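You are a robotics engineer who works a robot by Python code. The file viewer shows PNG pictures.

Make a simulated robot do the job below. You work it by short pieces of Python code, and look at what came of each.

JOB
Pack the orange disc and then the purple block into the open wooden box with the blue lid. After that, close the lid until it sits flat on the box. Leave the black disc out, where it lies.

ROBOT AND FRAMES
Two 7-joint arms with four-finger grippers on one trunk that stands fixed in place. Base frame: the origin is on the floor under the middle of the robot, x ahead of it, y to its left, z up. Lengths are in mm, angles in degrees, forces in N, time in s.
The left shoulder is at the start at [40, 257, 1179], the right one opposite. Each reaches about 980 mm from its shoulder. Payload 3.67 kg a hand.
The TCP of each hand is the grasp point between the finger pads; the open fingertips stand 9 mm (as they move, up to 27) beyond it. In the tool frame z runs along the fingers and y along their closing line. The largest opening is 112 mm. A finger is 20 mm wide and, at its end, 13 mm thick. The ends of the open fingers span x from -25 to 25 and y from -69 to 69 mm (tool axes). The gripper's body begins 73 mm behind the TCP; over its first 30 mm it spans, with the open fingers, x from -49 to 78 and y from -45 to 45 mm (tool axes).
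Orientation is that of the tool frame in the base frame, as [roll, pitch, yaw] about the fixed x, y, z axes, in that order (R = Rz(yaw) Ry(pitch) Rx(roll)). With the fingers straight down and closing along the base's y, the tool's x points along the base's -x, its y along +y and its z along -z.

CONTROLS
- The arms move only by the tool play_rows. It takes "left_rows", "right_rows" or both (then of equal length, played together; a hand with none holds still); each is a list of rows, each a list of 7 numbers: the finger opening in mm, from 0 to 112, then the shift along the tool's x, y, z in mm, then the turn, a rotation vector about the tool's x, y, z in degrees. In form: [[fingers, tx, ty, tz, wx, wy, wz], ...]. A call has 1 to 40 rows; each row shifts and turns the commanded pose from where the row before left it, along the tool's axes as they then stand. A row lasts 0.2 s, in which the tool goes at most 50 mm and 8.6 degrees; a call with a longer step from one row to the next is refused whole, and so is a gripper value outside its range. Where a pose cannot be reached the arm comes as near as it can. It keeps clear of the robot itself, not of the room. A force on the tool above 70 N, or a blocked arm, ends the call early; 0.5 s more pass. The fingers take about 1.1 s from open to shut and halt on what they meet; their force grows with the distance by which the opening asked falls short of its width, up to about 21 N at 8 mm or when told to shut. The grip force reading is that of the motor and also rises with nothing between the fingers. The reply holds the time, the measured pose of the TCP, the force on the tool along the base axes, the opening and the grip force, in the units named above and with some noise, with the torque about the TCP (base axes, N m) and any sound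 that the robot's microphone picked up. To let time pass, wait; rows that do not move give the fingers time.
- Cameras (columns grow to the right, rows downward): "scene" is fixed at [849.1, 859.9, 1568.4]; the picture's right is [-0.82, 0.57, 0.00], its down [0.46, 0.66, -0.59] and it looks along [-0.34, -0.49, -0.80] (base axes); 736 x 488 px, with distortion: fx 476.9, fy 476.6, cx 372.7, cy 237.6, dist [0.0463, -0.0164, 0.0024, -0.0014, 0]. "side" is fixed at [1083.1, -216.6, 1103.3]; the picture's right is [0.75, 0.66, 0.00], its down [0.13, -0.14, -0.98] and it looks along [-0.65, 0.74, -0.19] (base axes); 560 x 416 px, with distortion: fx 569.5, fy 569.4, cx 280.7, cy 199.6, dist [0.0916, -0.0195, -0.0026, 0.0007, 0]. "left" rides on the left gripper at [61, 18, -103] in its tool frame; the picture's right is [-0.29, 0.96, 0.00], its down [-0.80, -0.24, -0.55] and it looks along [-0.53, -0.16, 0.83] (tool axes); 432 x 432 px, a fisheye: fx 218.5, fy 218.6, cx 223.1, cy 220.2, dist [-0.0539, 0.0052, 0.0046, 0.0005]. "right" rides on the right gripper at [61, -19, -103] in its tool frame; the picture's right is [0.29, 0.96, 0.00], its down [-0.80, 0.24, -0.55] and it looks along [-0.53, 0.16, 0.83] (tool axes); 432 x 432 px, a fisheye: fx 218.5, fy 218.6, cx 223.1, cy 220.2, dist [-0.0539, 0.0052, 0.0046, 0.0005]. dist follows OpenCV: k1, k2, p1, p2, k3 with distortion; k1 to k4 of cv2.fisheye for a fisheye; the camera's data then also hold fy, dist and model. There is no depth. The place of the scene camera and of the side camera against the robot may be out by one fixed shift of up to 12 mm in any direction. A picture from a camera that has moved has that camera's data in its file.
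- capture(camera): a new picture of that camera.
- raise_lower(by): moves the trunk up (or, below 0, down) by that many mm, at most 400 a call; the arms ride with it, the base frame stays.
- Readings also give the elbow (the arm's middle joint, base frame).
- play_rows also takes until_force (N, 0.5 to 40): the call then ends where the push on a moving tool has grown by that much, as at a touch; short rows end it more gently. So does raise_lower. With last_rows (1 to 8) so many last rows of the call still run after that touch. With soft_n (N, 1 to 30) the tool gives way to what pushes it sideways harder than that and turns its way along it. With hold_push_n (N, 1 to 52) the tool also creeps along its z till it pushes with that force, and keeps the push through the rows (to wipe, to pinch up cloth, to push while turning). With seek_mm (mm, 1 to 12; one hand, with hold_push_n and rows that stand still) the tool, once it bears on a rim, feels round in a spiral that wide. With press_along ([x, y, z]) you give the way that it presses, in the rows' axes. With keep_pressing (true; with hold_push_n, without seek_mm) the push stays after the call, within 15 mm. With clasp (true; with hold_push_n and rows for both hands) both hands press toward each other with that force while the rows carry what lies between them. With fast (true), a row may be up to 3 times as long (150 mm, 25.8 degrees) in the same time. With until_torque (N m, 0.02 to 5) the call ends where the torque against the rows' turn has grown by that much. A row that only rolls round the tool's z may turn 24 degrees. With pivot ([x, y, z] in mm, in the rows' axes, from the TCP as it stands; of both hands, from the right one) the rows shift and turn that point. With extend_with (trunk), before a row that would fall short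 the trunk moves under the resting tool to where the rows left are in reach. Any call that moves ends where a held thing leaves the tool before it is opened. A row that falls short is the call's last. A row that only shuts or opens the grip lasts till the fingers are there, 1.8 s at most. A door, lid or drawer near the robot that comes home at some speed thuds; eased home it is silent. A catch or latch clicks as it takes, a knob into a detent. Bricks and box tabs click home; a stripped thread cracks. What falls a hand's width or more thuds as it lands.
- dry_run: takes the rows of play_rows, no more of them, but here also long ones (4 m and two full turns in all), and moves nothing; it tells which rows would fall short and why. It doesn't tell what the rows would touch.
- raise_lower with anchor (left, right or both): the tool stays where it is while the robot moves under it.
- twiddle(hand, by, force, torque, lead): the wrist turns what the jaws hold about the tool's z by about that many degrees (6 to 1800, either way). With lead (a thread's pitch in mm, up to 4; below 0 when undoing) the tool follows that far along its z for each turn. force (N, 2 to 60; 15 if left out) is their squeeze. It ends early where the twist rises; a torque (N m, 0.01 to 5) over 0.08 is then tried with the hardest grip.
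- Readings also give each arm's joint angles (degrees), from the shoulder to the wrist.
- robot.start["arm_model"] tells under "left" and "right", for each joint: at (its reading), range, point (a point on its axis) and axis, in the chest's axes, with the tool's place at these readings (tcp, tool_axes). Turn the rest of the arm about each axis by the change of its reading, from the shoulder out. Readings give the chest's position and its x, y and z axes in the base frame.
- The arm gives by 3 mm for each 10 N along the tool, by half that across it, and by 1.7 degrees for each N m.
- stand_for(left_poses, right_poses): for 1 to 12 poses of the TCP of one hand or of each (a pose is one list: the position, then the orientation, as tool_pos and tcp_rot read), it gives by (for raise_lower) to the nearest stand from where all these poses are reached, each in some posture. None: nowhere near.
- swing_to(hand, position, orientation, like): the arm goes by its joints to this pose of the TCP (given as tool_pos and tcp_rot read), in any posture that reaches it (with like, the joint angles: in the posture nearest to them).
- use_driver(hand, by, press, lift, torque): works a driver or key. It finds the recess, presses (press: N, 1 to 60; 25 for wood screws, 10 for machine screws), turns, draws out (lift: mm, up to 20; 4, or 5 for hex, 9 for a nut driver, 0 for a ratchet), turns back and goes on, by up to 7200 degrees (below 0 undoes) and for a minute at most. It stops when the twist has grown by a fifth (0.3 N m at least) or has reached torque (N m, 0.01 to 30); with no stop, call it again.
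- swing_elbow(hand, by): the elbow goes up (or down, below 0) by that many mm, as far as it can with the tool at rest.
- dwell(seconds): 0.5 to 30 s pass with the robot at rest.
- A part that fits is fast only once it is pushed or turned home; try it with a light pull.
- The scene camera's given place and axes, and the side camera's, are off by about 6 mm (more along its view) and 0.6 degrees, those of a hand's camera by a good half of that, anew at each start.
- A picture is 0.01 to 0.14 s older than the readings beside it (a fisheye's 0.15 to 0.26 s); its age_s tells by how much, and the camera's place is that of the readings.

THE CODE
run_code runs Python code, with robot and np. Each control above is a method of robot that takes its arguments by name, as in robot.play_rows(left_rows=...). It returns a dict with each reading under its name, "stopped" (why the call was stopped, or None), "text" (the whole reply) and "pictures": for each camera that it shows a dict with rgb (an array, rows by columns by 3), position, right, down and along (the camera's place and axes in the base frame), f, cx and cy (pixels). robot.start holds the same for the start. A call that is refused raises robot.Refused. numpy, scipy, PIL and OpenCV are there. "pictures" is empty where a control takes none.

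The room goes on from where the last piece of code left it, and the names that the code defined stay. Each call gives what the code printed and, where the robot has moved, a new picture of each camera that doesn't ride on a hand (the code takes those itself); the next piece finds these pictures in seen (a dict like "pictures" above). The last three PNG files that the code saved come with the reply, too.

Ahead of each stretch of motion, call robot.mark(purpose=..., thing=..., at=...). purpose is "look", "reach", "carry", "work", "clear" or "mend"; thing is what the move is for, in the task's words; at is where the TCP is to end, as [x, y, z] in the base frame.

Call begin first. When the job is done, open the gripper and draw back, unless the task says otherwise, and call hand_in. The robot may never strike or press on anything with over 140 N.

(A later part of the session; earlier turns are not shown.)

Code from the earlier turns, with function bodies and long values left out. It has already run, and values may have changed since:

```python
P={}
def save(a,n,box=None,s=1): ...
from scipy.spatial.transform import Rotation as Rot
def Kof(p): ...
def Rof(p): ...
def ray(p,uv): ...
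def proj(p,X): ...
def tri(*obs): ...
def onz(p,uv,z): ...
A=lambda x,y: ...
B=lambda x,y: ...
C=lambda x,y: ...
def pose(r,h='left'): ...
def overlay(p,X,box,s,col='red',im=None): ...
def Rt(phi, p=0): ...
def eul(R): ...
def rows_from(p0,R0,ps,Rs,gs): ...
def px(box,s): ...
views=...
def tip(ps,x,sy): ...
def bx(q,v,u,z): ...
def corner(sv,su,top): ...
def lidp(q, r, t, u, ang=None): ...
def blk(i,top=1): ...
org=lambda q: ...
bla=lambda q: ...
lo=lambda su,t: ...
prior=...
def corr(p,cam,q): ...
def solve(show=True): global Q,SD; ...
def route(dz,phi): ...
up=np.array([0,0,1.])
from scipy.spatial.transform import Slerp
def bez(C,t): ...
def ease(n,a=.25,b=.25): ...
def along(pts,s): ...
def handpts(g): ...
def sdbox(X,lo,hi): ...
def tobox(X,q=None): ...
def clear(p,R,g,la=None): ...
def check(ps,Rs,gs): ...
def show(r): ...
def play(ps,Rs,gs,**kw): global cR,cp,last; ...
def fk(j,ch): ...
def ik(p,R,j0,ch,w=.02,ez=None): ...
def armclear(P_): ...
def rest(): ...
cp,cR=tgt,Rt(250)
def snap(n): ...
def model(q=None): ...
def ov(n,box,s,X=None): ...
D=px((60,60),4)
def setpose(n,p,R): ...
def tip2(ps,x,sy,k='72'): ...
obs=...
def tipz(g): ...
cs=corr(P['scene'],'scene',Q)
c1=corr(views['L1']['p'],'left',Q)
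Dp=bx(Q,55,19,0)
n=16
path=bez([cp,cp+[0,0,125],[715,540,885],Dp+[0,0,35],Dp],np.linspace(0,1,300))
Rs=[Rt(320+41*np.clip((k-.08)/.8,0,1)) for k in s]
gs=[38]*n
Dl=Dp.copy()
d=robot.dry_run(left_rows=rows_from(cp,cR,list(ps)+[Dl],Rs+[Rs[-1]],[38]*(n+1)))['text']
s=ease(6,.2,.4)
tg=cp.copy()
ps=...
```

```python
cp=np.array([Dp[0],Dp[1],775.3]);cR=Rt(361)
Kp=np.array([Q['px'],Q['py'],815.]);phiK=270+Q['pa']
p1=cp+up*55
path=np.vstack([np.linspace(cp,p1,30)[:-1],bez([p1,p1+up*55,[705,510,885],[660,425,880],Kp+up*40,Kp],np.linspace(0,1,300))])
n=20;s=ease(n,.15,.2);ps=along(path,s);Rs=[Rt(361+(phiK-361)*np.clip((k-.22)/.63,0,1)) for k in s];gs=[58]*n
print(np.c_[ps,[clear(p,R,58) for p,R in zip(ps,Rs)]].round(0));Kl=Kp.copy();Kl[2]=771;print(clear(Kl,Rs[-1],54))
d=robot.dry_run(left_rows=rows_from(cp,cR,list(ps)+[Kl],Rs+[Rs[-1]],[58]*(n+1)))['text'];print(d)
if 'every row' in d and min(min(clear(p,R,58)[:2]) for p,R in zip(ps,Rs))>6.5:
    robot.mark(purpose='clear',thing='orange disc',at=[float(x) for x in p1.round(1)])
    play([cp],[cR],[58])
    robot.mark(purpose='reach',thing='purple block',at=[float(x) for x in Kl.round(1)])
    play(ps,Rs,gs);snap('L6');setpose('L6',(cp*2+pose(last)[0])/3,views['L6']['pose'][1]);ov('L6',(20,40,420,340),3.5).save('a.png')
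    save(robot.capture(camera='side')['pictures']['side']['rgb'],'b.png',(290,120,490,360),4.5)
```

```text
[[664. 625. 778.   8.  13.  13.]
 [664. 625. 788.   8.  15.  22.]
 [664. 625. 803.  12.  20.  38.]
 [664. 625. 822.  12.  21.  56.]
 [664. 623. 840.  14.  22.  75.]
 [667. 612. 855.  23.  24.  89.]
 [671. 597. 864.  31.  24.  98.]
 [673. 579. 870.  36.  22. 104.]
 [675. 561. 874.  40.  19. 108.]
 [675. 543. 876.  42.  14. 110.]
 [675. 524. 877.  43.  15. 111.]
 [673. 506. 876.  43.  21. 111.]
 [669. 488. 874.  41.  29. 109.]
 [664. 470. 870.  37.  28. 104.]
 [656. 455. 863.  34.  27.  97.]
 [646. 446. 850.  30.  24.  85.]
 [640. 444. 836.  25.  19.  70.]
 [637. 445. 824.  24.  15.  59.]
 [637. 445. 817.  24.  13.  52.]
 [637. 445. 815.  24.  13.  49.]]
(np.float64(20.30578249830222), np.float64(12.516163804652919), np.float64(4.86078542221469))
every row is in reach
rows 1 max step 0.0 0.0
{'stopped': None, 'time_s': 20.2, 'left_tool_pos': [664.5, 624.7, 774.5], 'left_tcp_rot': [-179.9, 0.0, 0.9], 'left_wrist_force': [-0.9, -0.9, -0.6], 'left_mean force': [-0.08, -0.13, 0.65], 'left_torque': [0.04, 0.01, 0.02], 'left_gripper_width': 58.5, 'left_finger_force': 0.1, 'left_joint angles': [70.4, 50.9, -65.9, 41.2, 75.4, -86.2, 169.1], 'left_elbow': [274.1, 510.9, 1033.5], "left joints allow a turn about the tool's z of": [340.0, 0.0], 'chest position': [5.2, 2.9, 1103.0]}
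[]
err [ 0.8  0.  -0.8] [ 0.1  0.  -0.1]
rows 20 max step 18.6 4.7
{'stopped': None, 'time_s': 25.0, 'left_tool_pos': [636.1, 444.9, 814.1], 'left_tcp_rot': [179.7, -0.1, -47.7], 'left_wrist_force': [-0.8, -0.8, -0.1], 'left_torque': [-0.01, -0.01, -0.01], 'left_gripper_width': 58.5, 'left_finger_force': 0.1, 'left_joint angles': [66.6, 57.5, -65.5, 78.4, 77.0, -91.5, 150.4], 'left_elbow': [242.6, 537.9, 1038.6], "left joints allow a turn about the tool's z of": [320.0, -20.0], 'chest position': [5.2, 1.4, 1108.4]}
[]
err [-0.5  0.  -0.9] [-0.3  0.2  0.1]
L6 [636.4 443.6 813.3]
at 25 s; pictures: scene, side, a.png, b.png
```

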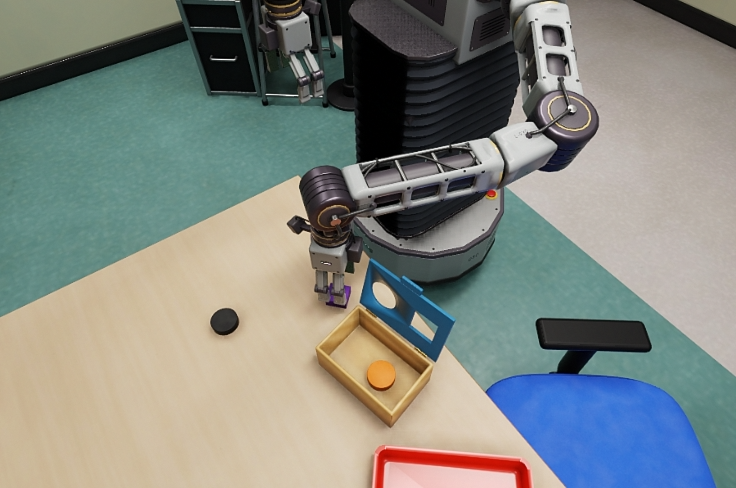

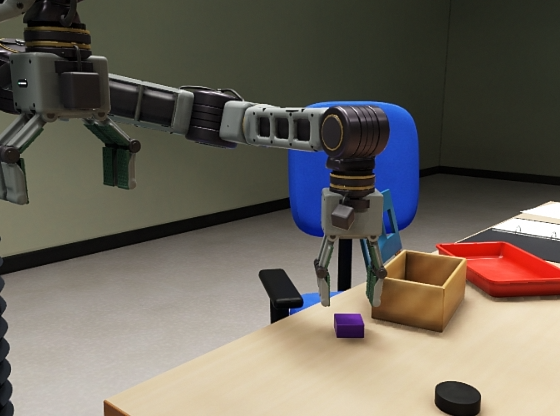

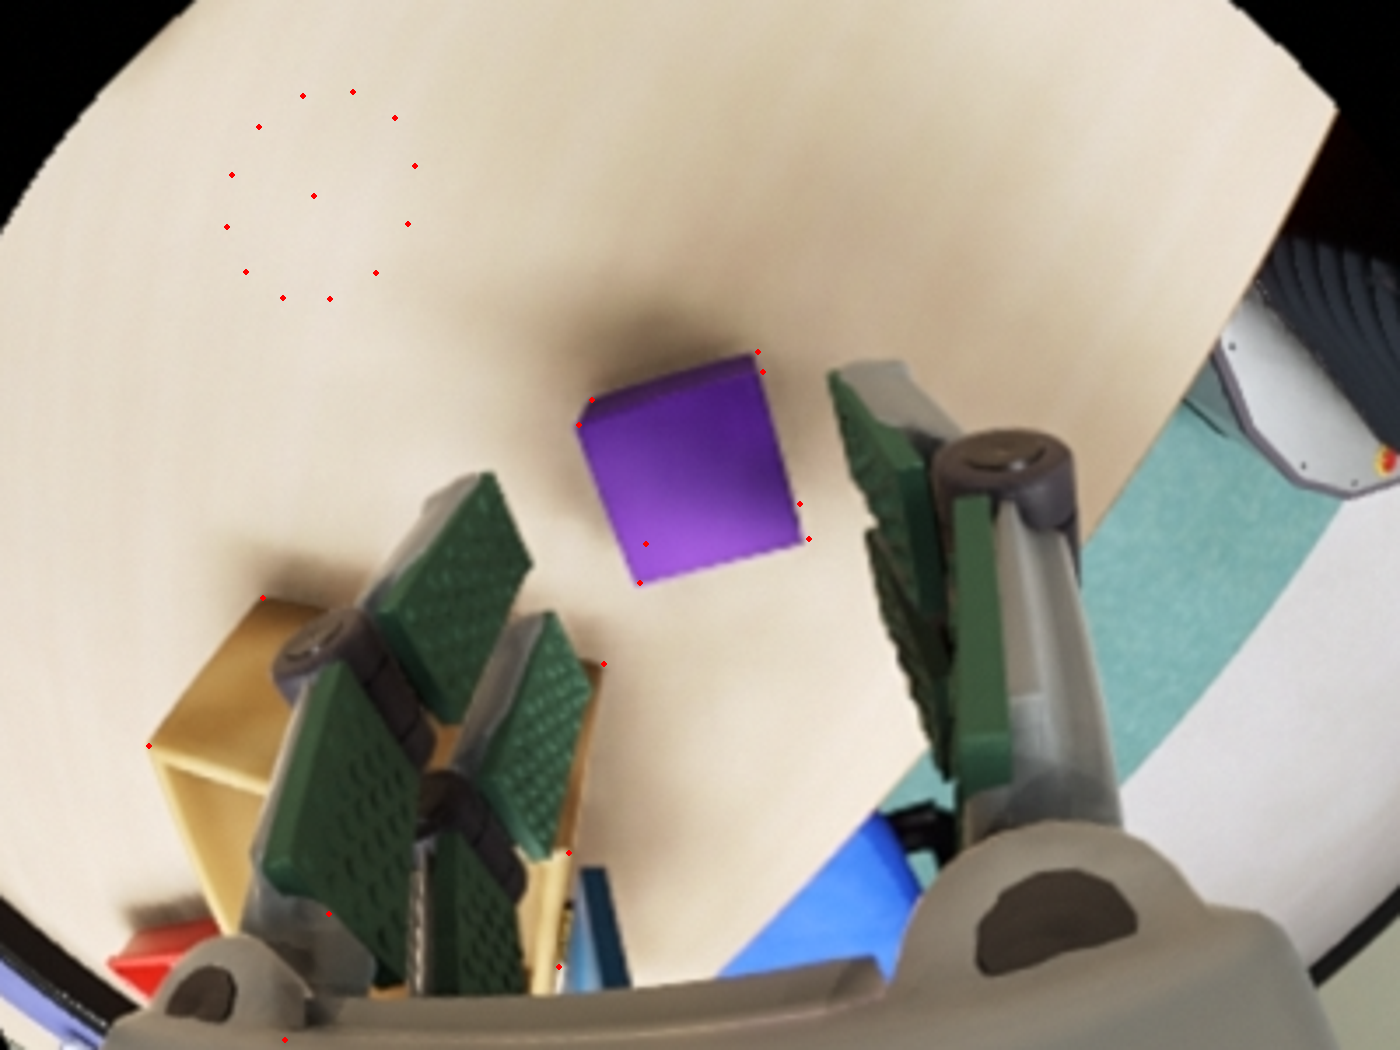

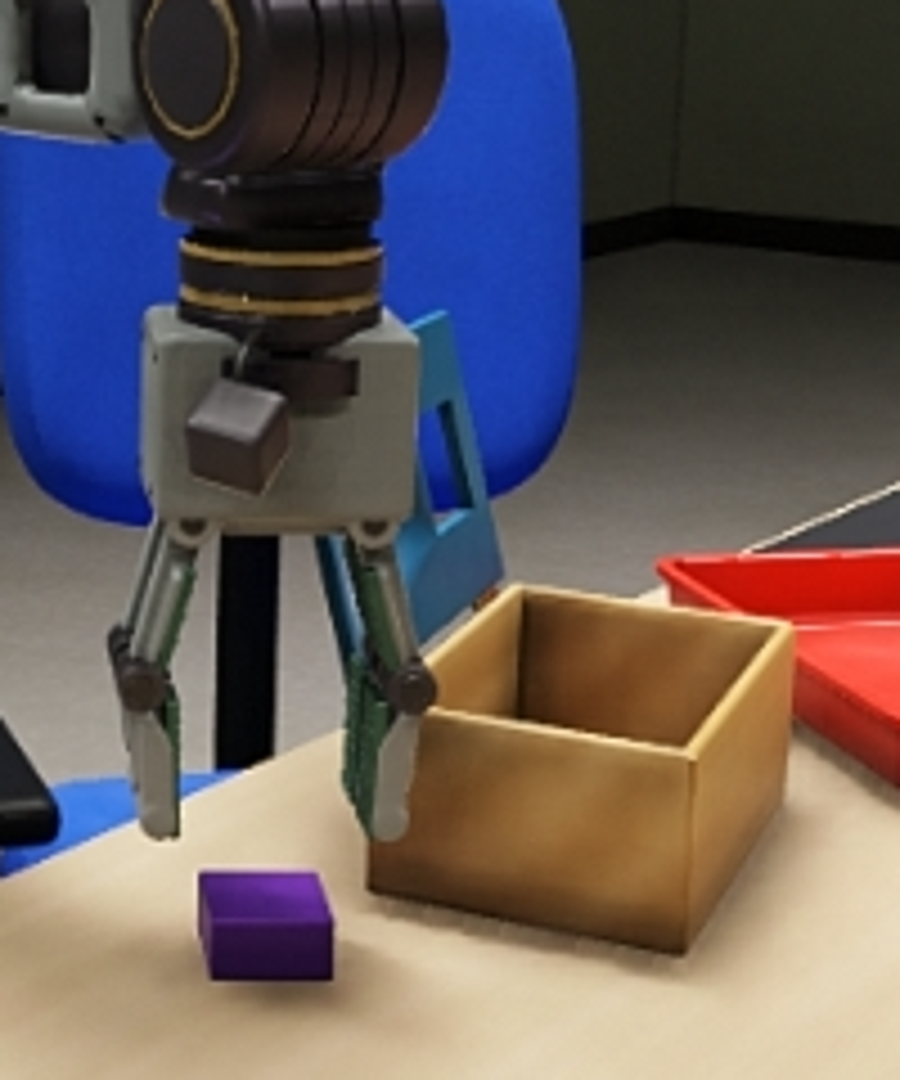

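```python
Kl=np.array([636.9,445.2,772.]);s=ease(4,.2,.5);ps=[cp+(Kl-cp)*k for k in s]
play(ps,[cR]*4,58+(52-58)*s)
assert not last['stopped'] and np.linalg.norm(last['left_wrist_force'])<4
play([cp],[cR],[29])
assert 35<last['left_gripper_width']<42 and last['left_finger_force']>10
Bp=bx(Q,53.7,-43,0);Bp[2]=850;phiB=270+Q['ba']
n=14;s=ease(n,.2,.25);ps=along(bez([cp,cp+[0,-3,100],[660,420,880],[695,500,880],Bp+[0,0,30],Bp],np.linspace(0,1,300)),s)
Rs=[Rt(phiK+(phiB-phiK)*np.clip((k-.15)/.7,0,1)) for k in s]
print(np.c_[ps,[clear(p,R,40) for p,R in zip(ps,Rs)]].round(0));Bl=Bp.copy();Bl[2]=777;print(clear(Bl,Rs[-1],47))
d=robot.dry_run(left_rows=rows_from(cp,cR,list(ps)+[Bl],Rs+[Rs[-1]],[29]*(n+1)))['text'];print(d)
if 'every row' in d and min(min(clear(p,R,40)[:2]) for p,R in zip(ps,Rs))>11:
    robot.mark(purpose='carry',thing='purple block',at=[float(x) for x in Bl.round(1)])
    play(ps,Rs,[29]*n);snap('L7');setpose('L7',(cp*2+pose(last)[0])/3,views['L7']['pose'][1]);ov('L7',(20,40,420,340),3.5).save('a.png')
    save(robot.capture(camera='side')['pictures']['side']['rgb'],'b.png',(310,70,510,350),4)
```

```text
rows 4 max step 16.5 0.0
{'stopped': None, 'time_s': 26.3, 'left_tool_pos': [637.5, 445.5, 773.1], 'left_tcp_rot': [180.0, 0.3, -47.6], 'left_wrist_force': [0.5, -0.4, -0.2], 'left_torque': [0.01, 0.03, -0.04], 'left_gripper_width': 51.8, 'left_finger_force': 0.1, 'left_joint angles': [64.4, 56.5, -66.5, 76.9, 75.9, -88.4, 150.0], 'left_elbow': [243.9, 533.1, 1018.1], "left joints allow a turn about the tool's z of": [320.0, -20.0], 'chest position': [5.3, 2.7, 1097.7]}
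[]
err [0.6 0.3 1.1] [0.2 0.2 0.2]
rows 1 max step 0.0 0.0
{'stopped': None, 'time_s': 26.8, 'left_tool_pos': [636.8, 445.0, 771.6], 'left_tcp_rot': [180.0, 0.3, -47.7], 'left_wrist_force': [0.3, 0.3, 0.1], 'left_mean force': [-0.32, -0.17, 0.38], 'left_torque': [0.02, 0.01, 0.01], 'left_gripper_width': 40.1, 'left_finger_force': 20.3, 'left_joint angles': [64.4, 56.6, -66.5, 76.9, 75.9, -88.4, 149.9], 'left_elbow': [241.7, 530.9, 1016.9], "left joints allow a turn about the tool's z of": [320.0, -20.0], 'chest position': [5.5, 2.7, 1097.7]}
[]
err [-0.1 -0.2 -0.4] [0.2 0.2 0.1]
[[637. 445. 776.  24.  12.   8.]
 [637. 445. 787.  24.  13.  20.]
 [638. 443. 806.  30.  15.  38.]
 [641. 442. 826.  33.  21.  59.]
 [647. 443. 846.  36.  26.  79.]
 [656. 451. 863.  42.  29.  96.]
 [666. 467. 872.  42.  31. 105.]
 [673. 486. 876.  40.  16. 108.]
 [677. 507. 876.  40.  16. 108.]
 [679. 527. 874.  38.  24. 106.]
 [679. 547. 869.  33.  27. 101.]
 [678. 560. 861.  26.  27.  93.]
 [677. 564. 853.  20.  25.  86.]
 [677. 564. 850.  17.  24.  83.]]
(np.float64(6.552129761438408), np.float64(13.524832163639685), np.float64(10.130488002928246))
every row is in reach
rows 14 max step 21.0 3.8
{'stopped': None, 'time_s': 29.9, 'left_tool_pos': [677.4, 563.6, 851.6], 'left_tcp_rot': [179.8, 0.0, -76.5], 'left_wrist_force': [0.0, -0.3, -0.9], 'left_torque': [-0.04, -0.01, 0.02], 'left_gripper_width': 40.1, 'left_finger_force': 20.7, 'left_joint angles': [75.0, 51.9, -64.5, 52.6, 74.3, -94.8, 101.4], 'left_elbow': [275.1, 514.9, 1050.9], "left joints allow a turn about the tool's z of": [270.0, -70.0], 'chest position': [5.8, 2.9, 1098.0]}
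[]
err [ 0.6 -0.5  1.6] [-0.   0.2  0.1]
L7 [678.2 561.9 850.1]
at 30 s; pictures: scene, side, a.png, b.png
```

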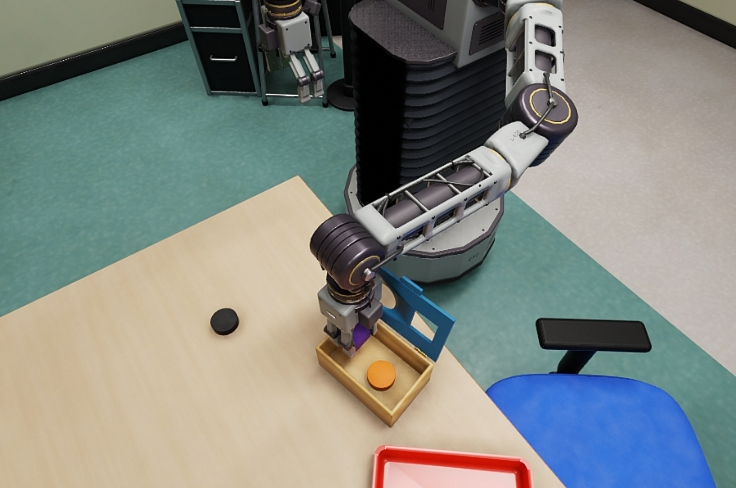

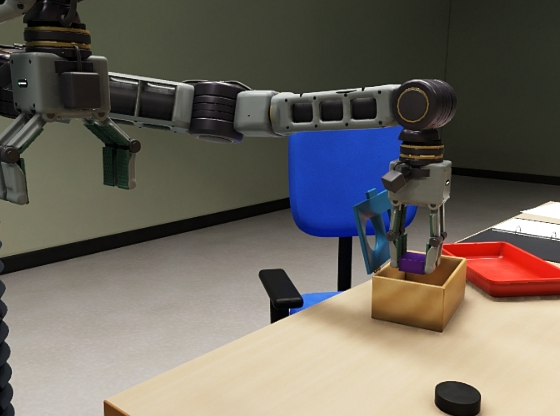

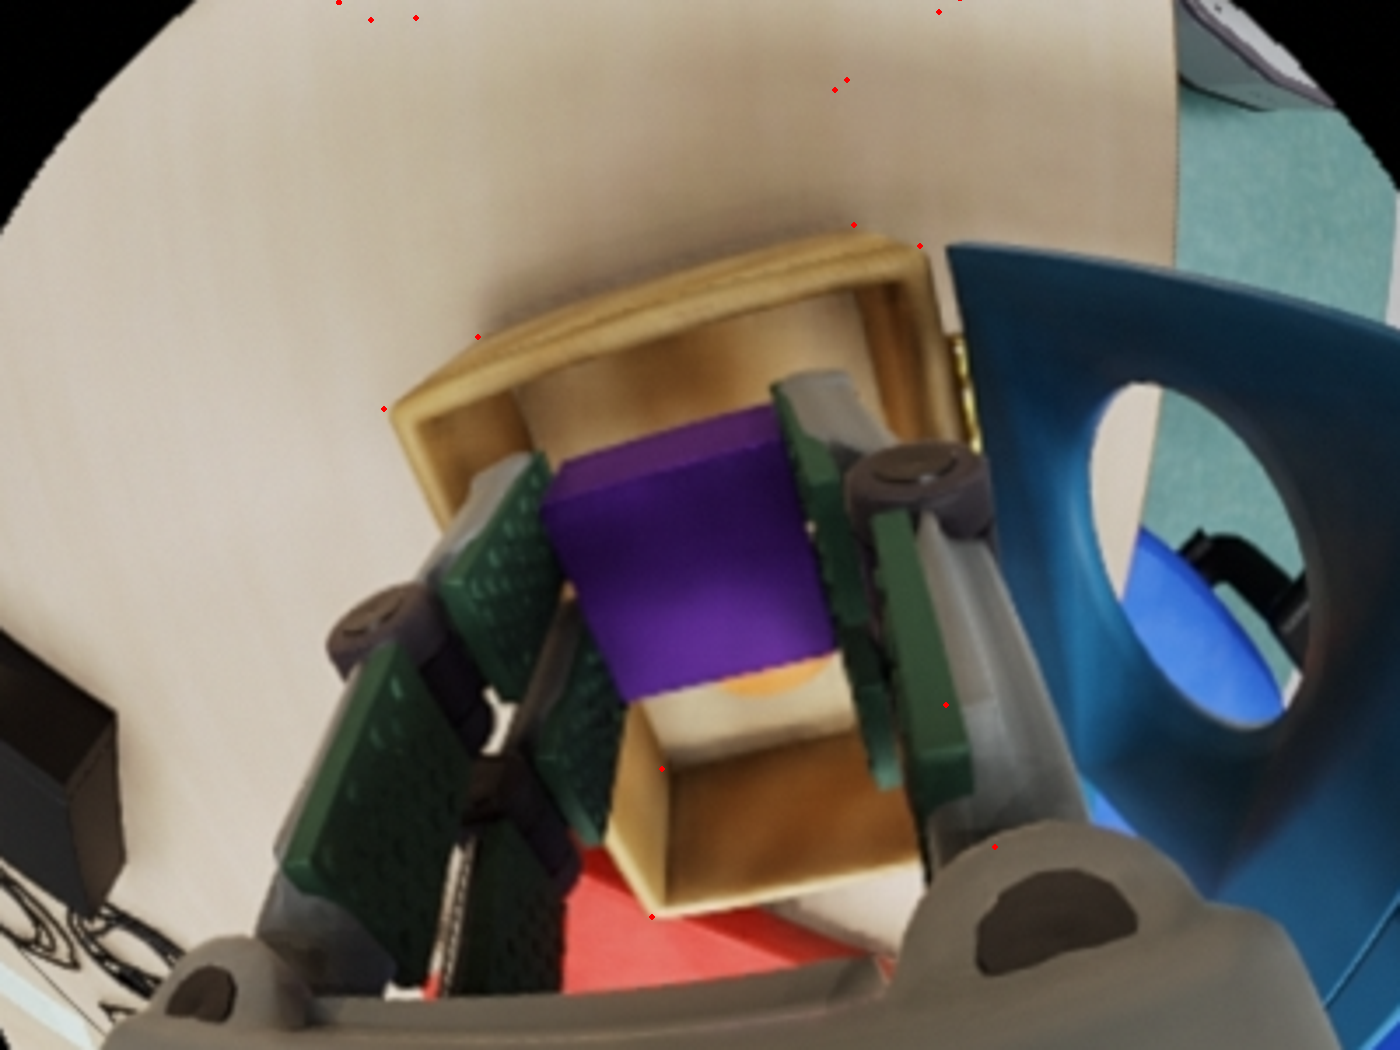

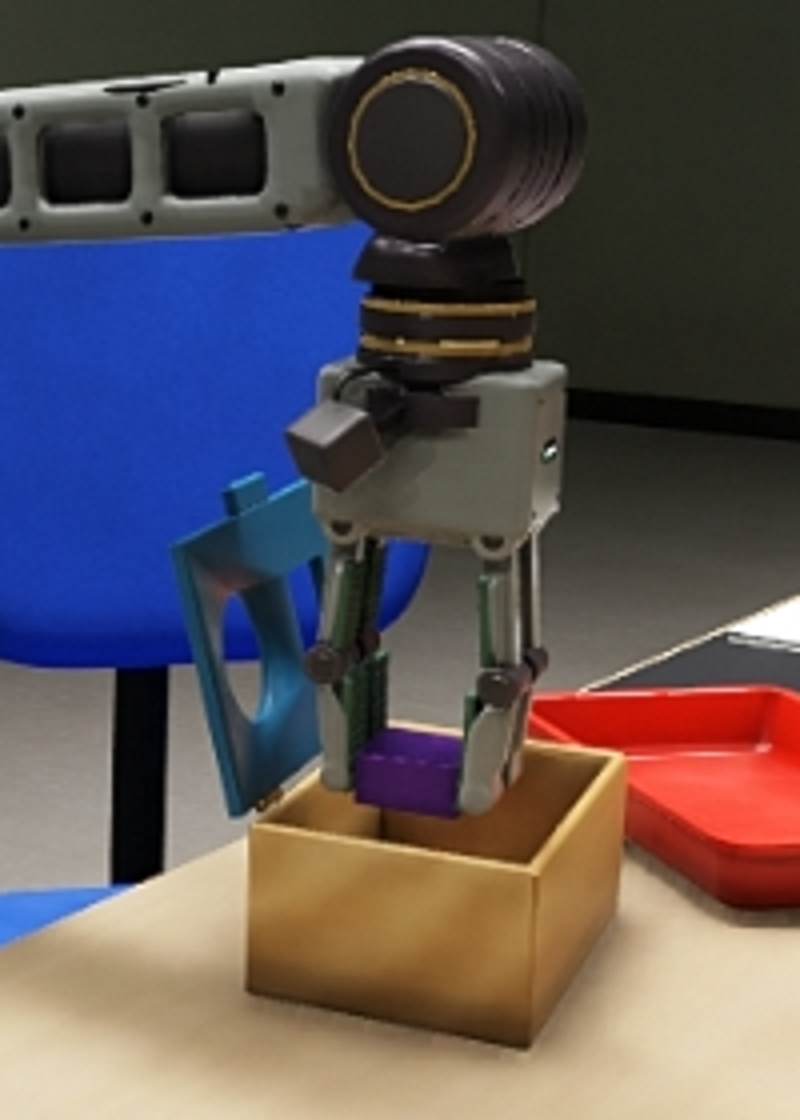

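```python
print('disc in box',tobox(onz(cs,(381,373),745.3+5.3+15)))
tg=bx(Q,53.5,-41,0);tg[2]=784;s=ease(6,.2,.4);ps=[cp+(tg-cp)*k for k in s]
play(ps,[cR]*6,[29]*6)
if not last['stopped'] and np.linalg.norm(last['left_wrist_force'])<4:
    ps=[cp-up*2*k for k in range(1,7)]
    play(ps,[cR]*6,[29]*6,until_force=2.5)
snap('L8');save(views['L8']['p']['rgb'],'a.png',None,2.5)
save(P['scene']['rgb'],'b.png',(390,265,440,305),20)
save(P['side']['rgb'],'c.png',(348,180,398,220),20)
```

```text
disc in box [[53.65441535 17.19694704 20.30459401]]
rows 6 max step 15.7 0.0
{'stopped': None, 'time_s': 31.5, 'left_tool_pos': [677.1, 565.9, 784.4], 'left_tcp_rot': [179.8, 0.0, -76.5], 'left_wrist_force': [0.7, -0.2, 0.0], 'left_torque': [-0.02, -0.02, 0.0], 'left_gripper_width': 40.1, 'left_finger_force': 20.6, 'left_joint angles': [70.4, 50.8, -66.3, 49.8, 75.2, -88.2, 100.2], 'left_elbow': [276.5, 511.9, 1032.0], "left joints allow a turn about the tool's z of": [270.0, -70.0], 'chest position': [6.3, 3.6, 1099.9]}
[]
err [ 0.9 -0.1  0.4] [-0.   0.2  0.1]
rows 6 max step 2.0 0.0
{'stopped': "stopped in row 5 (left hand): the force on the tool changed by as much as was asked; the commanded pose now lies on the row's line, as far along as the tool got", 'time_s': 32.9, 'left_tool_pos': [677.6, 566.2, 778.5], 'left_tcp_rot': [179.9, 0.1, -76.4], 'left_wrist_force': [0.0, 0.7, 0.7], 'left_torque': [0.05, -0.03, 0.0], 'left_gripper_width': 40.1, 'left_finger_force': 20.8, 'left_joint angles': [70.0, 50.4, -66.2, 49.4, 75.0, -87.7, 100.1], 'left_elbow': [276.1, 505.2, 1027.0], "left joints allow a turn about the tool's z of": [270.0, -70.0], 'chest position': [6.1, 3.5, 1099.9]}
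["stopped in row 5 (left hand): the force on the tool changed by as much as was asked; the commanded pose now lies on the row's line, as far along as the tool got"]
err [0. 0. 0.] [0. 0. 0.]
L8 [677.6 566.6 777.5]
at 33 s; pictures: scene, side, a.png, b.png, c.png
```

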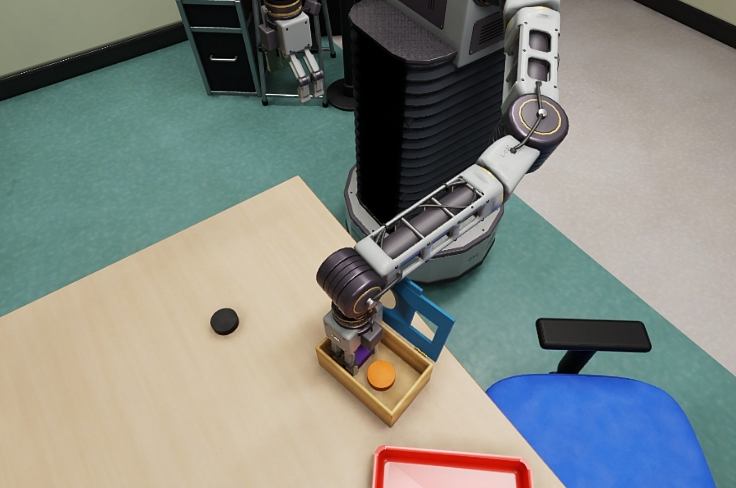

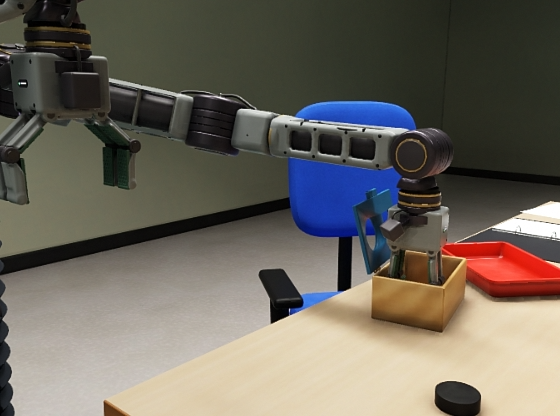

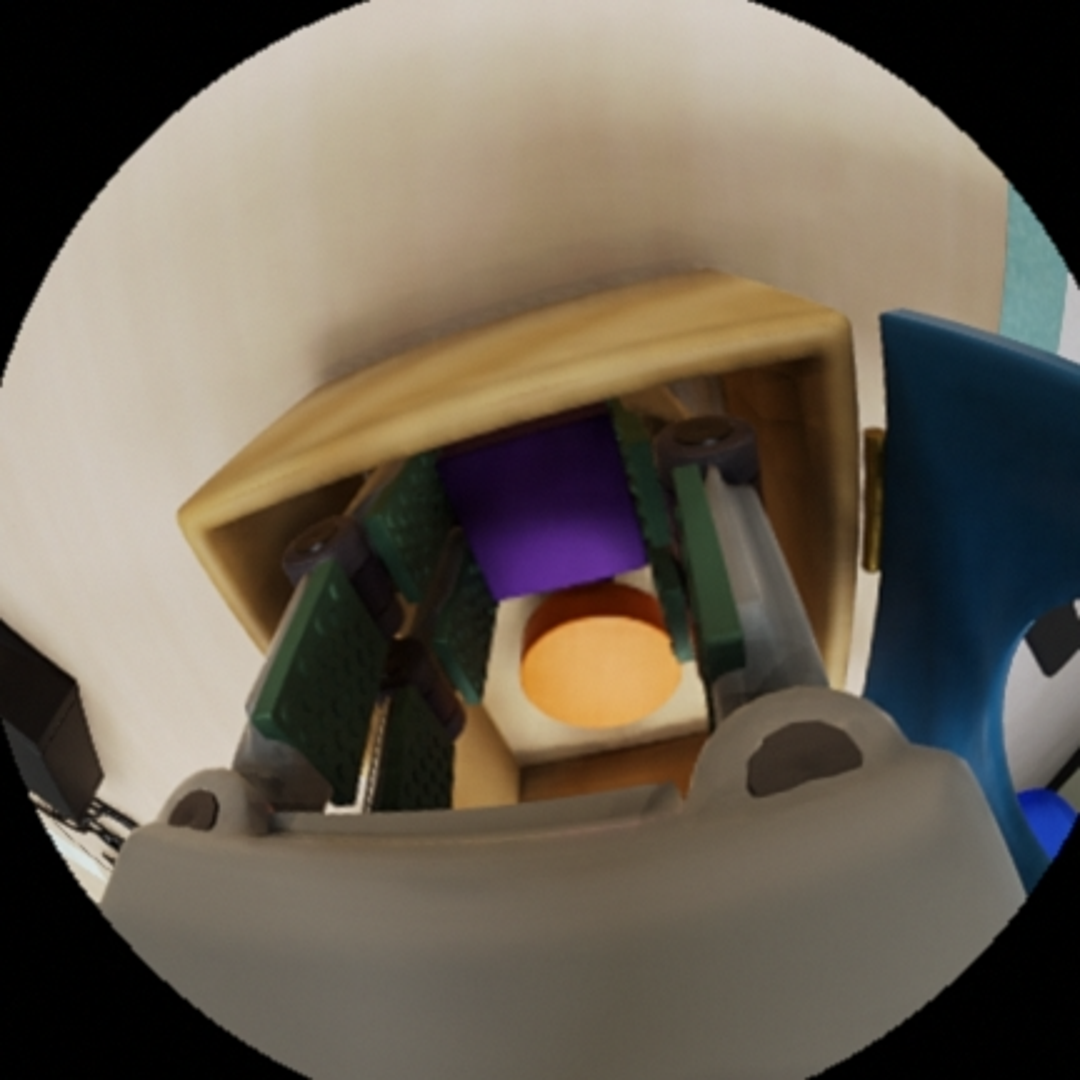

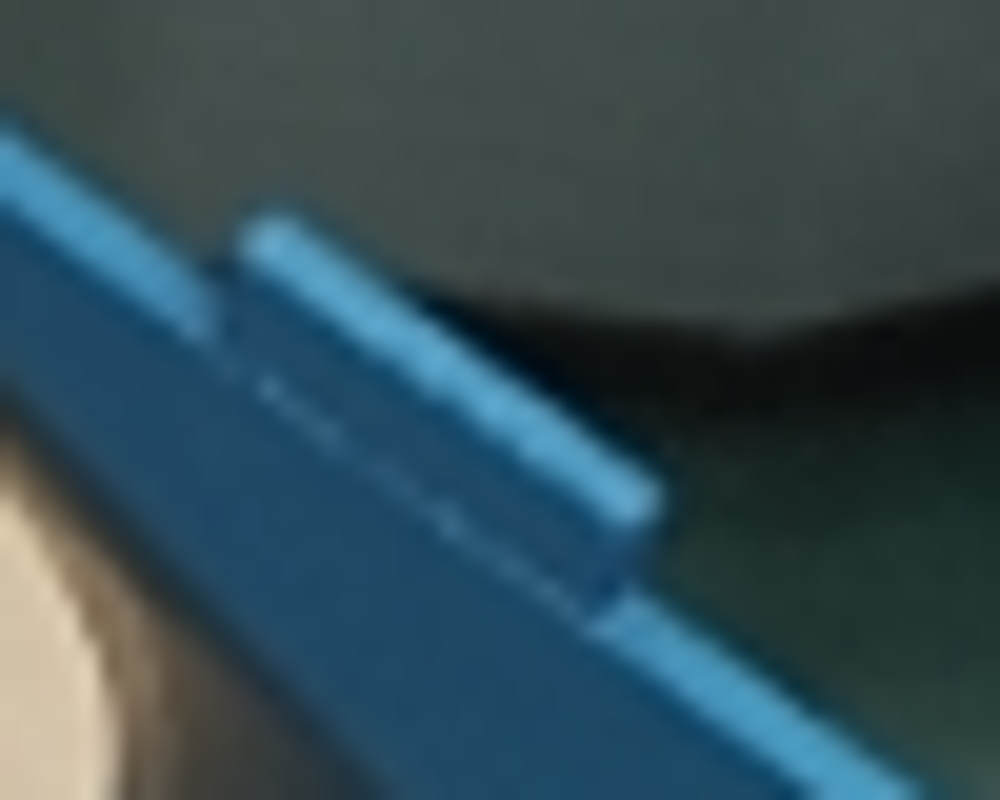

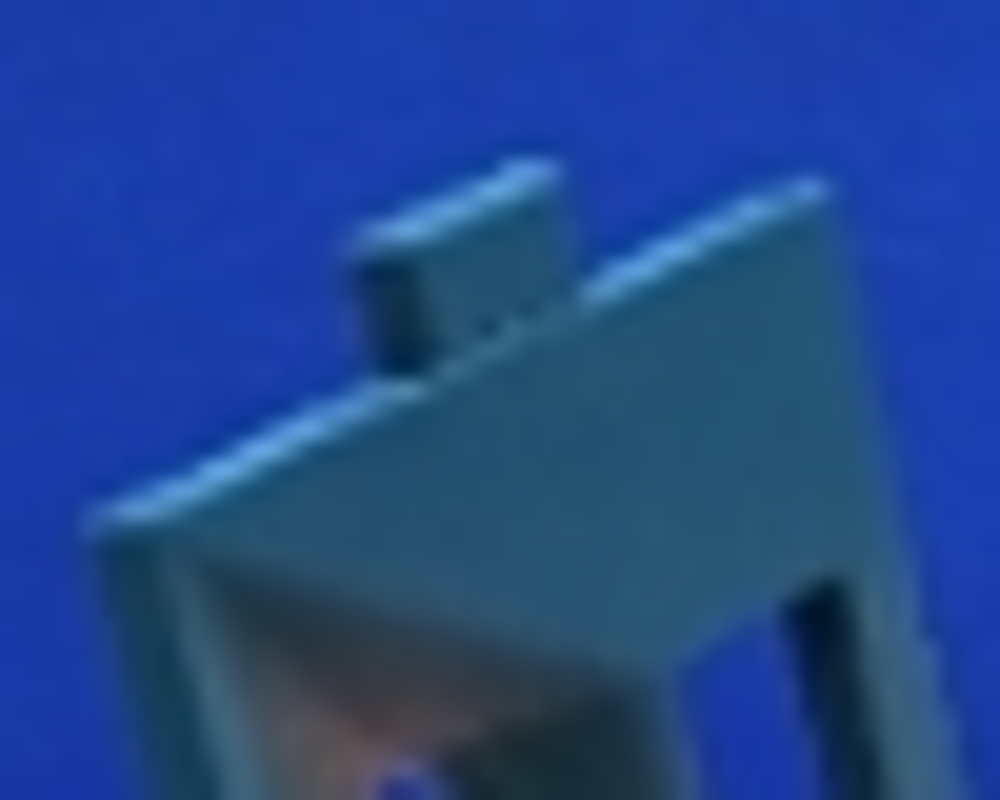

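```python
relp=np.array([tg[0],tg[1],777.6]);relR=Rt(phiB)
setpose('L8',(relp+np.array([677.6,566.4,778]))/2,views['L8']['pose'][1])
setpose('L5',np.array([664.2,624.4,775.3]),views['L5']['pose'][1])
obs=[o for o in obs if not (o[1].__qualname__.startswith('<lambda>.<locals>') )]
prior.update({'hv':(-2,3),'hz':(1,3),'LT':(6,1.5),'TL':(12,3),'TW':(40,4),'gap':(.3,.4),'hu':(42,10),'hl':(25,8),'le':(0,.7)});prior.pop('LR')
def lidp(q,v,t,u,ang=None):
    # v,t,u of the closed lid (t above its inner face), opened by ang
    a=np.radians(q['la'] if ang is None else ang);dv=v-q['hv'];dz=t+q['gap']-q['hz']
    return bx(q,q['hv']+dv*np.cos(a)-dz*np.sin(a),u,q['H']+q['hz']+dv*np.sin(a)+dz*np.cos(a))
lo=lambda su,t:(lambda q:lidp(q,q['W'],t*q['LT'],su*(q['L']/2+q['le'])))
lb=lambda su,t:(lambda q:lidp(q,0,t*q['LT'],su*(q['L']/2+q['le'])))
tb=lambda su,t,e=1:(lambda q:lidp(q,q['W']+e*q['TL'],t*q['LT'],su*q['TW']/2))
hg=lambda su,e:(lambda q:bx(q,q['hv'],su*(q['hu']+e*q['hl']/2),q['H']+q['hz']))
E=px((20,40),3.5);F8=px((0,0),2.5);G=px((390,265),20);Hh=px((348,180),20)
obs+=[('scene',lo(-1,1),A(724,112),.7),('scene',lo(1,1),A(1063,357),.7),('L0',lo(-1,0),C(285,648),.8),('L0',lo(-1,1),C(278,628),.8),('L0',lo(1,1),C(962,325),.8),
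('side',lo(-1,1),Hh(85,520),.5),('side',lo(-1,0),Hh(150,528),.5),('side',lo(1,0),Hh(830,182),.5),
('side',tb(-1,1),Hh(345,243),.5),('side',tb(-1,0),Hh(410,250),.5),('side',tb(1,0),Hh(562,165),.5),
('scene',tb(-1,0),G(236,248),.5),('scene',tb(-1,1),G(280,203),.5),('scene',tb(1,1),G(670,488),.5),('scene',tb(1,0),G(632,532),.5),('scene',tb(-1,0,0),G(205,345),.5),('scene',tb(1,0,0),G(595,632),.5),
('L0',tb(-1,1),C(533,545),.8),('L0',tb(-1,0),C(548,565),.8),('L0',tb(1,0),C(713,490),.8),
('L1',lo(-1,1),D(926,872),.8),('L1',lo(-1,0),D(913,886),.8),('L1',lb(-1,1),D(806,696),.8),('L1',lb(-1,0),D(796,706),.8),
('L4',lb(-1,0),E(1207,545),.8),('L4',lb(1,0),E(588,812),.8),('L4',hg(-1,1),E(1147,568),1),('L4',hg(-1,-1),E(1062,607),1),('L4',hg(1,1),E(640,783),1),('L4',hg(1,-1),E(725,750),1),
('L4',corner(1,-1,1),E(1051,60),.7),('L4',corner(1,1,1),E(312,457),.7),('L4',corner(-1,-1,1),E(1197,523),.7),
('L6',corner(1,-1,1),E(148,746),.7),('L6',corner(1,-1,0),E(263,598),.7),('L6',corner(-1,-1,0),E(604,665),.7),('L6',corner(-1,-1,1),E(569,852),.7),('L6',lb(-1,0),E(581,869),.8),('L6',lb(-1,1),E(604,868),.8),
('L6',blk(2),E(760,373),.7),('L6',blk(3),E(576,426),.7),('L6',blk(0),E(637,587),.7),('L6',blk(1),E(804,542),.7),('L6',blk(2,0),E(755,353),.7),('L6',blk(3,0),E(590,400),.7),
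('L7',lb(-1,0),E(946,250),.8),('L7',lb(-1,1),E(966,242),.8),('L7',corner(-1,-1,1),E(927,250),.7),('L7',corner(1,-1,1),E(388,410),.7),('L7',corner(1,1,1),E(655,920),.7),('L7',hg(-1,1),E(955,336),1),
('L8',lb(-1,0),F8(880,318),.8),('L8',lb(-1,1),F8(899,309),.8),('L8',hg(-1,1),F8(874,430),1),('L8',hg(-1,-1),F8(872,572),1),('L8',corner(-1,-1,1),F8(852,316),.8),('L8',corner(1,-1,1),F8(175,515),.8),('L8',corner(-1,-1,0),F8(716,268),1),
('L5',corner(1,1,1),F8(118,572),.8),('L5',lb(-1,0),F8(1050,640),.8),
('side',lb(-1,1),B(230,418),.6),('side',hg(-1,0),B(268,402),.7),('side',hg(1,0),B(351,332),.7),('scene',hg(-1,0),A(724,333),.7),('scene',hg(1,0),A(924,490),.7),('scene',lb(1,0),A(984,528),.7),('scene',lb(-1,0),A(679,291),.7)]
solve()
```

```text
w=56.9(0.3) zt=3.3(1.6) fx=25.0(0.2) bx=614.1(0.4) by=593.8(0.3) ba=13.3(0.1) W=108.1(0.3) L=167.5(0.5) H=68.1(0.4) tz=745.2(1.6) la=105.2(0.2) hv=-2.5(0.2) hz=1.3(0.3) LT=5.1(0.3) px=636.7(0.3) py=445.0(0.3) pa=42.2(0.3) ps=39.7(0.3) ph=19.5(0.4) ox=742.3(0.4) oy=416.7(0.5) oh=15.1(0.6) kx=839.3(0.8) ky=367.2(1.1) s0=3.6(3.0) s1=2.2(2.8) s2=-0.6(3.2) scenet0=1.1(3.0) scener0=-0.2(0.2) scenet1=1.4(3.0) scener1=-0.3(0.2) scenet2=-3.8(3.1) scener2=-0.4(0.1) sidet0=-1.1(3.0) sider0=0.1(0.1) sidet1=2.7(3.1) sider1=-0.0(0.1) sidet2=-1.6(2.9) sider2=0.1(0.1) leftt0=3.2(0.4) leftr0=0.1(0.1) leftt1=0.0(0.9) leftr1=0.0(0.1) leftt2=2.5(1.3) leftr2=0.4(0.1) rightt0=2.1(0.6) rightr0=0.0(0.2) rightt1=0.4(1.0) rightr1=-0.1(0.2) rightt2=0.0(1.3) rightr2=0.0(0.1) L0j0=0.2(0.4) L0j1=-0.1(0.3) L0j2=0.4(0.5) L1j0=-0.1(0.4) L1j1=0.1(0.4) L1j2=-0.1(0.5) L2j0=0.0(0.3) L2j1=0.0(0.3) L2j2=-0.1(0.5) w72=37.1(0.3) z72=17.7(1.7) L4j0=0.1(0.4) L4j1=-0.3(0.4) L4j2=-0.1(0.4) L6j0=-0.3(0.3) L6j1=-0.4(0.4) L6j2=0.2(0.4) L7j0=0.5(0.4) L7j1=-0.6(0.4) L7j2=0.1(0.5) L8j0=0.2(0.4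) L8j1=-0.1(0.3) L8j2=-0.1(0.4) L5j0=-1.1(0.5) L5j1=0.1(0.5) L5j2=-0.5(0.4) TL=12.1(0.5) TW=39.1(0.6) gap=0.8(0.4) hu=54.7(0.4) hl=24.6(0.7) le=0.4(0.2)
rms 0.6304793843153598 [(92, 'L0', array([ 2. , -0.5])), (142, 'L8', array([-0.1, -2.3]))]
at 33 s; pictures: none, as the robot has not moved
```

```python
c7=corr(views['L7']['p'],'left',Q);p,R=views['L7']['pose']
for uv,x in [((543,452),25),((770,388),25),((562,558),5)]:
    o,d=ray(c7,E(*uv));o=R.T@(o-p);d=R.T@d;print((o+d*(x-o[0])/d[0]).round(1))
a_=np.radians(Q['ba']);Vv=np.array([np.cos(a_),np.sin(a_),0]);Uu=np.array([-np.sin(a_),np.cos(a_),0])
def Rp(p,phi=None): return Rot.from_rotvec(-np.radians(p)*Uu).as_matrix()@Rt(180+Q['ba'] if phi is None else phi)
PIV=np.array([21.0,0,22.1-4.5])
def pitch(th): 
    a=th-30.2;b=18+th*.09;k=5
    return float(k*np.logaddexp(a/k,b/k))
def arc(th):
    R=Rp(pitch(th));return lidp(Q,Q['W']+7.3,Q['LT']/2,0,th)-R@PIV,R
def clear(p,R,g,la=None,st=None):
    X=tobox(p+handpts(g)@R.T);W,L,H=Q['W'],Q['L']/2,Q['H'];w=5.5
    b=min(sdbox(X,lo_,hi).min() for lo_,hi in [((0,-L,0),(w,L,H)),((W-w,-L,0),(W,L,H)),((0,-L,0),(W,-L+w,H)),((0,L-w,0),(W,L,H))])
    a=np.radians(Q['la'] if la is None else la);dv=X[:,0]-Q['hv'];dz=X[:,2]-H-Q['hz'];Y=np.c_[dv*np.cos(a)+dz*np.sin(a)+Q['hv'],X[:,1],-dv*np.sin(a)+dz*np.cos(a)+Q['hz']-Q['gap']]
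    return b,sdbox(Y,(0,-L,0),(W,L,Q['LT'])).min(),sdbox(Y,(W,-20,0),(W+12,20,Q['LT'])).min()
for th in (105.2,90,70,55,40,20,10,0):
    p,R=arc(th);print(th,round(pitch(th),1),p.round(1),np.round(clear(p,R,40,th),1))
pg,Rg=arc(Q['la']);rv=np.cos(np.radians(Q['la']))*Vv+np.sin(np.radians(Q['la']))*up
pre=pg+20*rv-8*Rg[:,2]
p1=relp+up*55
path=np.vstack([np.linspace(relp,p1,30)[:-1],bez([p1,p1+up*90,bx(Q,45,-15,265),pre+up*35,pre],np.linspace(0,1,300))])
n=26;s=ease(n,.12,.15);ps=along(path,s)
sl=Slerp([0,1],Rot.from_matrix([relR,Rg]));ks=np.r_[np.zeros(5),ease(n-5,.15,.15)];Rs=list(sl(ks).as_matrix());gs=47+(56-47)*np.clip((np.arange(n)-6)/3,0,1)
print(np.c_[ps,[clear(p,R,g) for p,R,g in zip(ps,Rs,gs)]].round(0))
W=[arc(t) for t in (105.2,95,85,75,65,55,45,35,25,15,7,0)]
rw=rows_from(relp,relR,list(ps)+[w[0] for w in W],Rs+[w[1] for w in W],list(gs)+[40]*12);print(np.linalg.norm(np.array(rw)[:n,4:],axis=1).max())
print(robot.dry_run(left_rows=rw)['text'])
j=np.array(last['left_joint angles'])
for p,R in list(zip(ps,Rs))[::2]+W:
    j,e=ik(p,R,j,last);P_=fk(j,last)[2];print(j.round(0),P_[3].round(0),P_[5].round(0))
```

```text
[ 25.  -19.7  20.4]
[25.  20.1 19.2]
[  5.  -23.8  19.7]
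105.2 75.0 [568.4 583.  952.6] [113.8   1.3  -0. ]
90 59.8 [605.2 591.7 959.4] [113.2   1.3  -0. ]
70 40.0 [653.7 603.1 953. ] [110.7   1.3  -0. ]
55 27.4 [686.1 610.8 937.5] [101.6   1.4   0. ]
40 22.1 [710.8 616.6 916. ] [75.1  1.9 -0. ]
20 19.8 [732.2 621.6 880.4] [37.8  3.  -0. ]
10 18.9 [738.1 623.  860.4] [18.3  3.  -0. ]
0 18.0 [740.5 623.6 839.8] [ 3.9  2.  -0. ]
[[676. 566. 780.   8.  16.  40.]
 [676. 566. 786.   8.  16.  40.]
 [676. 566. 797.  11.  17.  40.]
 [676. 566. 810.  12.  20.  40.]
 [676. 566. 824.  12.  20.  40.]
 [676. 566. 837.  12.  20.  40.]
 [676. 566. 850.  18.  22.  38.]
 [675. 567. 864.  26.  22.  38.]
 [674. 568. 877.  35.  23.  37.]
 [673. 569. 890.  45.  21.  33.]
 [670. 570. 903.  55.  20.  30.]
 [667. 572. 916.  66.  18.  28.]
 [663. 573. 929.  76.  17.  24.]
 [658. 575. 941.  87.  18.  18.]
 [652. 576. 952.  98.  22.  15.]
 [644. 578. 963. 108.  24.  19.]
 [635. 579. 973. 118.  26.  20.]
 [624. 580. 981. 126.  27.  20.]
 [613. 581. 988. 134.  29.  21.]
 [600. 581. 992. 141.  31.  22.]
 [587. 581. 993. 146.  34.  24.]
 [574. 581. 992. 148.  36.  25.]
 [563. 581. 987. 147.  35.  24.]
 [557. 580. 981. 144.  31.  21.]
 [556. 580. 976. 140.  28.  18.]
 [556. 580. 974. 139.  26.  17.]]
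6.267108974879179
every row is in reach
[ 70.  50. -66.  48.  75. -87.  99.] [ 281.  506. 1028.] [ 676.  566. 1001.]
[ 71.  50. -66.  49.  75. -89. 100.] [ 280.  509. 1033.] [ 676.  566. 1018.]
[ 73.  51. -66.  50.  75. -92. 100.] [ 279.  512. 1043.] [ 676.  566. 1045.]
[ 75.  53. -66.  55.  73. -92. 100.] [ 271.  520. 1051.] [ 670.  557. 1071.]
[ 75.  58. -67.  66.  69. -90.  98.] [ 249.  539. 1058.] [ 649.  533. 1094.]
[ 75.  63. -68.  76.  64. -87.  95.] [ 224.  557. 1066.] [ 620.  512. 1111.]
[ 75.  69. -68.  86.  59. -83.  91.] [ 195.  574. 1073.] [ 586.  497. 1122.]
[ 75.  75. -69.  95.  54. -77.  87.] [ 161.  589. 1080.] [ 546.  489. 1127.]
[ 74.  82. -69. 104.  49. -70.  83.] [ 120.  601. 1090.] [ 502.  487. 1125.]
[ 72.  90. -71. 112.  43. -60.  80.] [  72.  609. 1103.] [ 455.  491. 1115.]
[ 71.  99. -74. 119.  35. -48.  79.] [  21.  609. 1118.] [ 407.  501. 1094.]
[ 71. 106. -80. 123.  21. -36.  83.] [ -21.  603. 1128.] [ 365.  516. 1062.]
[ 74. 108. -87. 123.   6. -28.  89.] [ -35.  601. 1125.] [ 349.  529. 1035.]
[ 75. 106. -91. 120.  -1. -28.  94.] [ -20.  604. 1117.] [ 360.  534. 1010.]
[ 71. 101. -80. 115.  34. -30.  64.] [   8.  608. 1118.] [ 398.  543. 1053.]
[ 73.  95. -76. 108.  57. -40.  43.] [  45.  610. 1108.] [ 441.  553. 1087.]
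[ 76.  87. -74.  98.  68. -52.  31.] [  91.  606. 1098.] [ 490.  564. 1113.]
[ 79.  78. -73.  86.  74. -63.  23.] [ 142.  595. 1091.] [ 540.  576. 1129.]
[ 81.  70. -73.  74.  77. -71.  17.] [ 189.  577. 1087.] [ 587.  587. 1134.]
[ 82.  64. -74.  65.  78. -74.  13.] [ 222.  560. 1085.] [ 619.  595. 1127.]
[ 82.  60. -74.  58.  78. -74.  11.] [ 243.  546. 1082.] [ 639.  600. 1114.]
[ 82.  57. -75.  52.  78. -74.   8.] [ 259.  534. 1077.] [ 653.  603. 1098.]
[ 81.  54. -75.  47.  79. -73.   6.] [ 272.  523. 1072.] [ 664.  606. 1080.]
[ 80.  52. -75.  44.  79. -72.   5.] [ 280.  515. 1067.] [ 670.  607. 1064.]
[ 79.  51. -75.  42.  80. -71.   4.] [ 286.  509. 1062.] [ 674.  608. 1050.]
at 33 s; pictures: scene, side
```

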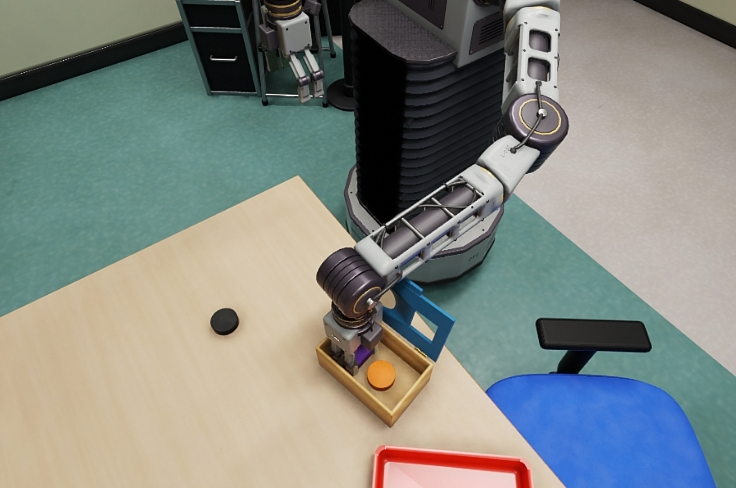

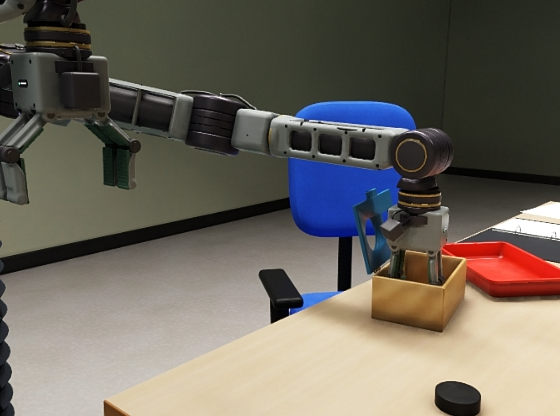

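```python
cp,cR=relp,relR
robot.mark(purpose='clear',thing='purple block',at=[float(x) for x in p1.round(1)])
play([cp],[cR],[47])
robot.mark(purpose='reach',thing='blue lid',at=[float(x) for x in pg.round(1)])
play(ps,Rs,gs);snap('L9');setpose('L9',(cp*2+pose(last)[0])/3,views['L9']['pose'][1])
lidpts=lambda th:np.array([lidp(Q,Q['W']+e*Q['TL'],t*Q['LT'],su*Q['TW']/2,th) for e in(0,1) for t in(0,1) for su in(-1,1)]+[lidp(Q,v,t*Q['LT'],su*Q['L']/2,th) for v in (0,Q['W']) for t in(0,1) for su in(-1,1)])
fing=lambda p,R,g:np.array([p+R@[x,sy*g/2,tipz(g)] for x in(25,5,-5,-25) for sy in(-1,1)])
im=ov('L9',(100,60,340,260),5.5,lidpts(Q['la']));overlay(corr(views['L9']['p'],'left',Q),fing(*views['L9']['pose'],57),(100,60,340,260),5.5,'yellow',im).save('a.png')
sp=corr(robot.capture(camera='side')['pictures']['side'],'side',Q)
im=overlay(sp,lidpts(Q['la']),(310,130,410,230),10);overlay(sp,fing(cp,cR,57),(310,130,410,230),10,'yellow',im).save('b.png')
print(robot.dry_run(left_rows=rows_from(cp,cR,[w[0] for w in W],[w[1] for w in W],[40]*12))['text'])
```

```text
rows 1 max step 0.0 0.0
{'stopped': None, 'time_s': 33.5, 'left_tool_pos': [677.1, 566.0, 778.1], 'left_tcp_rot': [179.8, 0.0, -76.5], 'left_wrist_force': [1.0, -0.1, 1.0], 'left_mean force': [0.1, 0.11, 0.24], 'left_torque': [-0.01, 0.03, 0.01], 'left_gripper_width': 47.3, 'left_finger_force': 0.1, 'left_joint angles': [69.9, 50.5, -66.1, 49.5, 75.1, -87.7, 100.2], 'left_elbow': [276.1, 505.2, 1027.0], "left joints allow a turn about the tool's z of": [270.0, -70.0], 'chest position': [6.3, 3.5, 1099.9]}
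[]
err [0.9 0.  0.5] [-0.   0.2  0.1]
rows 26 max step 13.4 6.3
{'stopped': None, 'time_s': 39.1, 'left_tool_pos': [555.5, 579.5, 973.5], 'left_tcp_rot': [-179.0, 74.9, -165.8], 'left_wrist_force': [0.0, -0.5, -0.5], 'left_torque': [0.01, 0.0, 0.0], 'left_gripper_width': 56.5, 'left_finger_force': 0.1, 'left_joint angles': [71.0, 109.2, -84.0, 123.9, 5.0, -27.6, 90.7], 'left_elbow': [-38.5, 601.2, 1127.4], "left joints allow a turn about the tool's z of": [350.0, -160.0], 'chest position': [4.7, 3.4, 1096.7]}
[]
err [-0.2 -0.5 -0.4] [-0.3  0.1 -0. ]
L9 [557.1 579.8 973.4]
every row is in reach
at 39 s; pictures: scene, side, a.png, b.png
```

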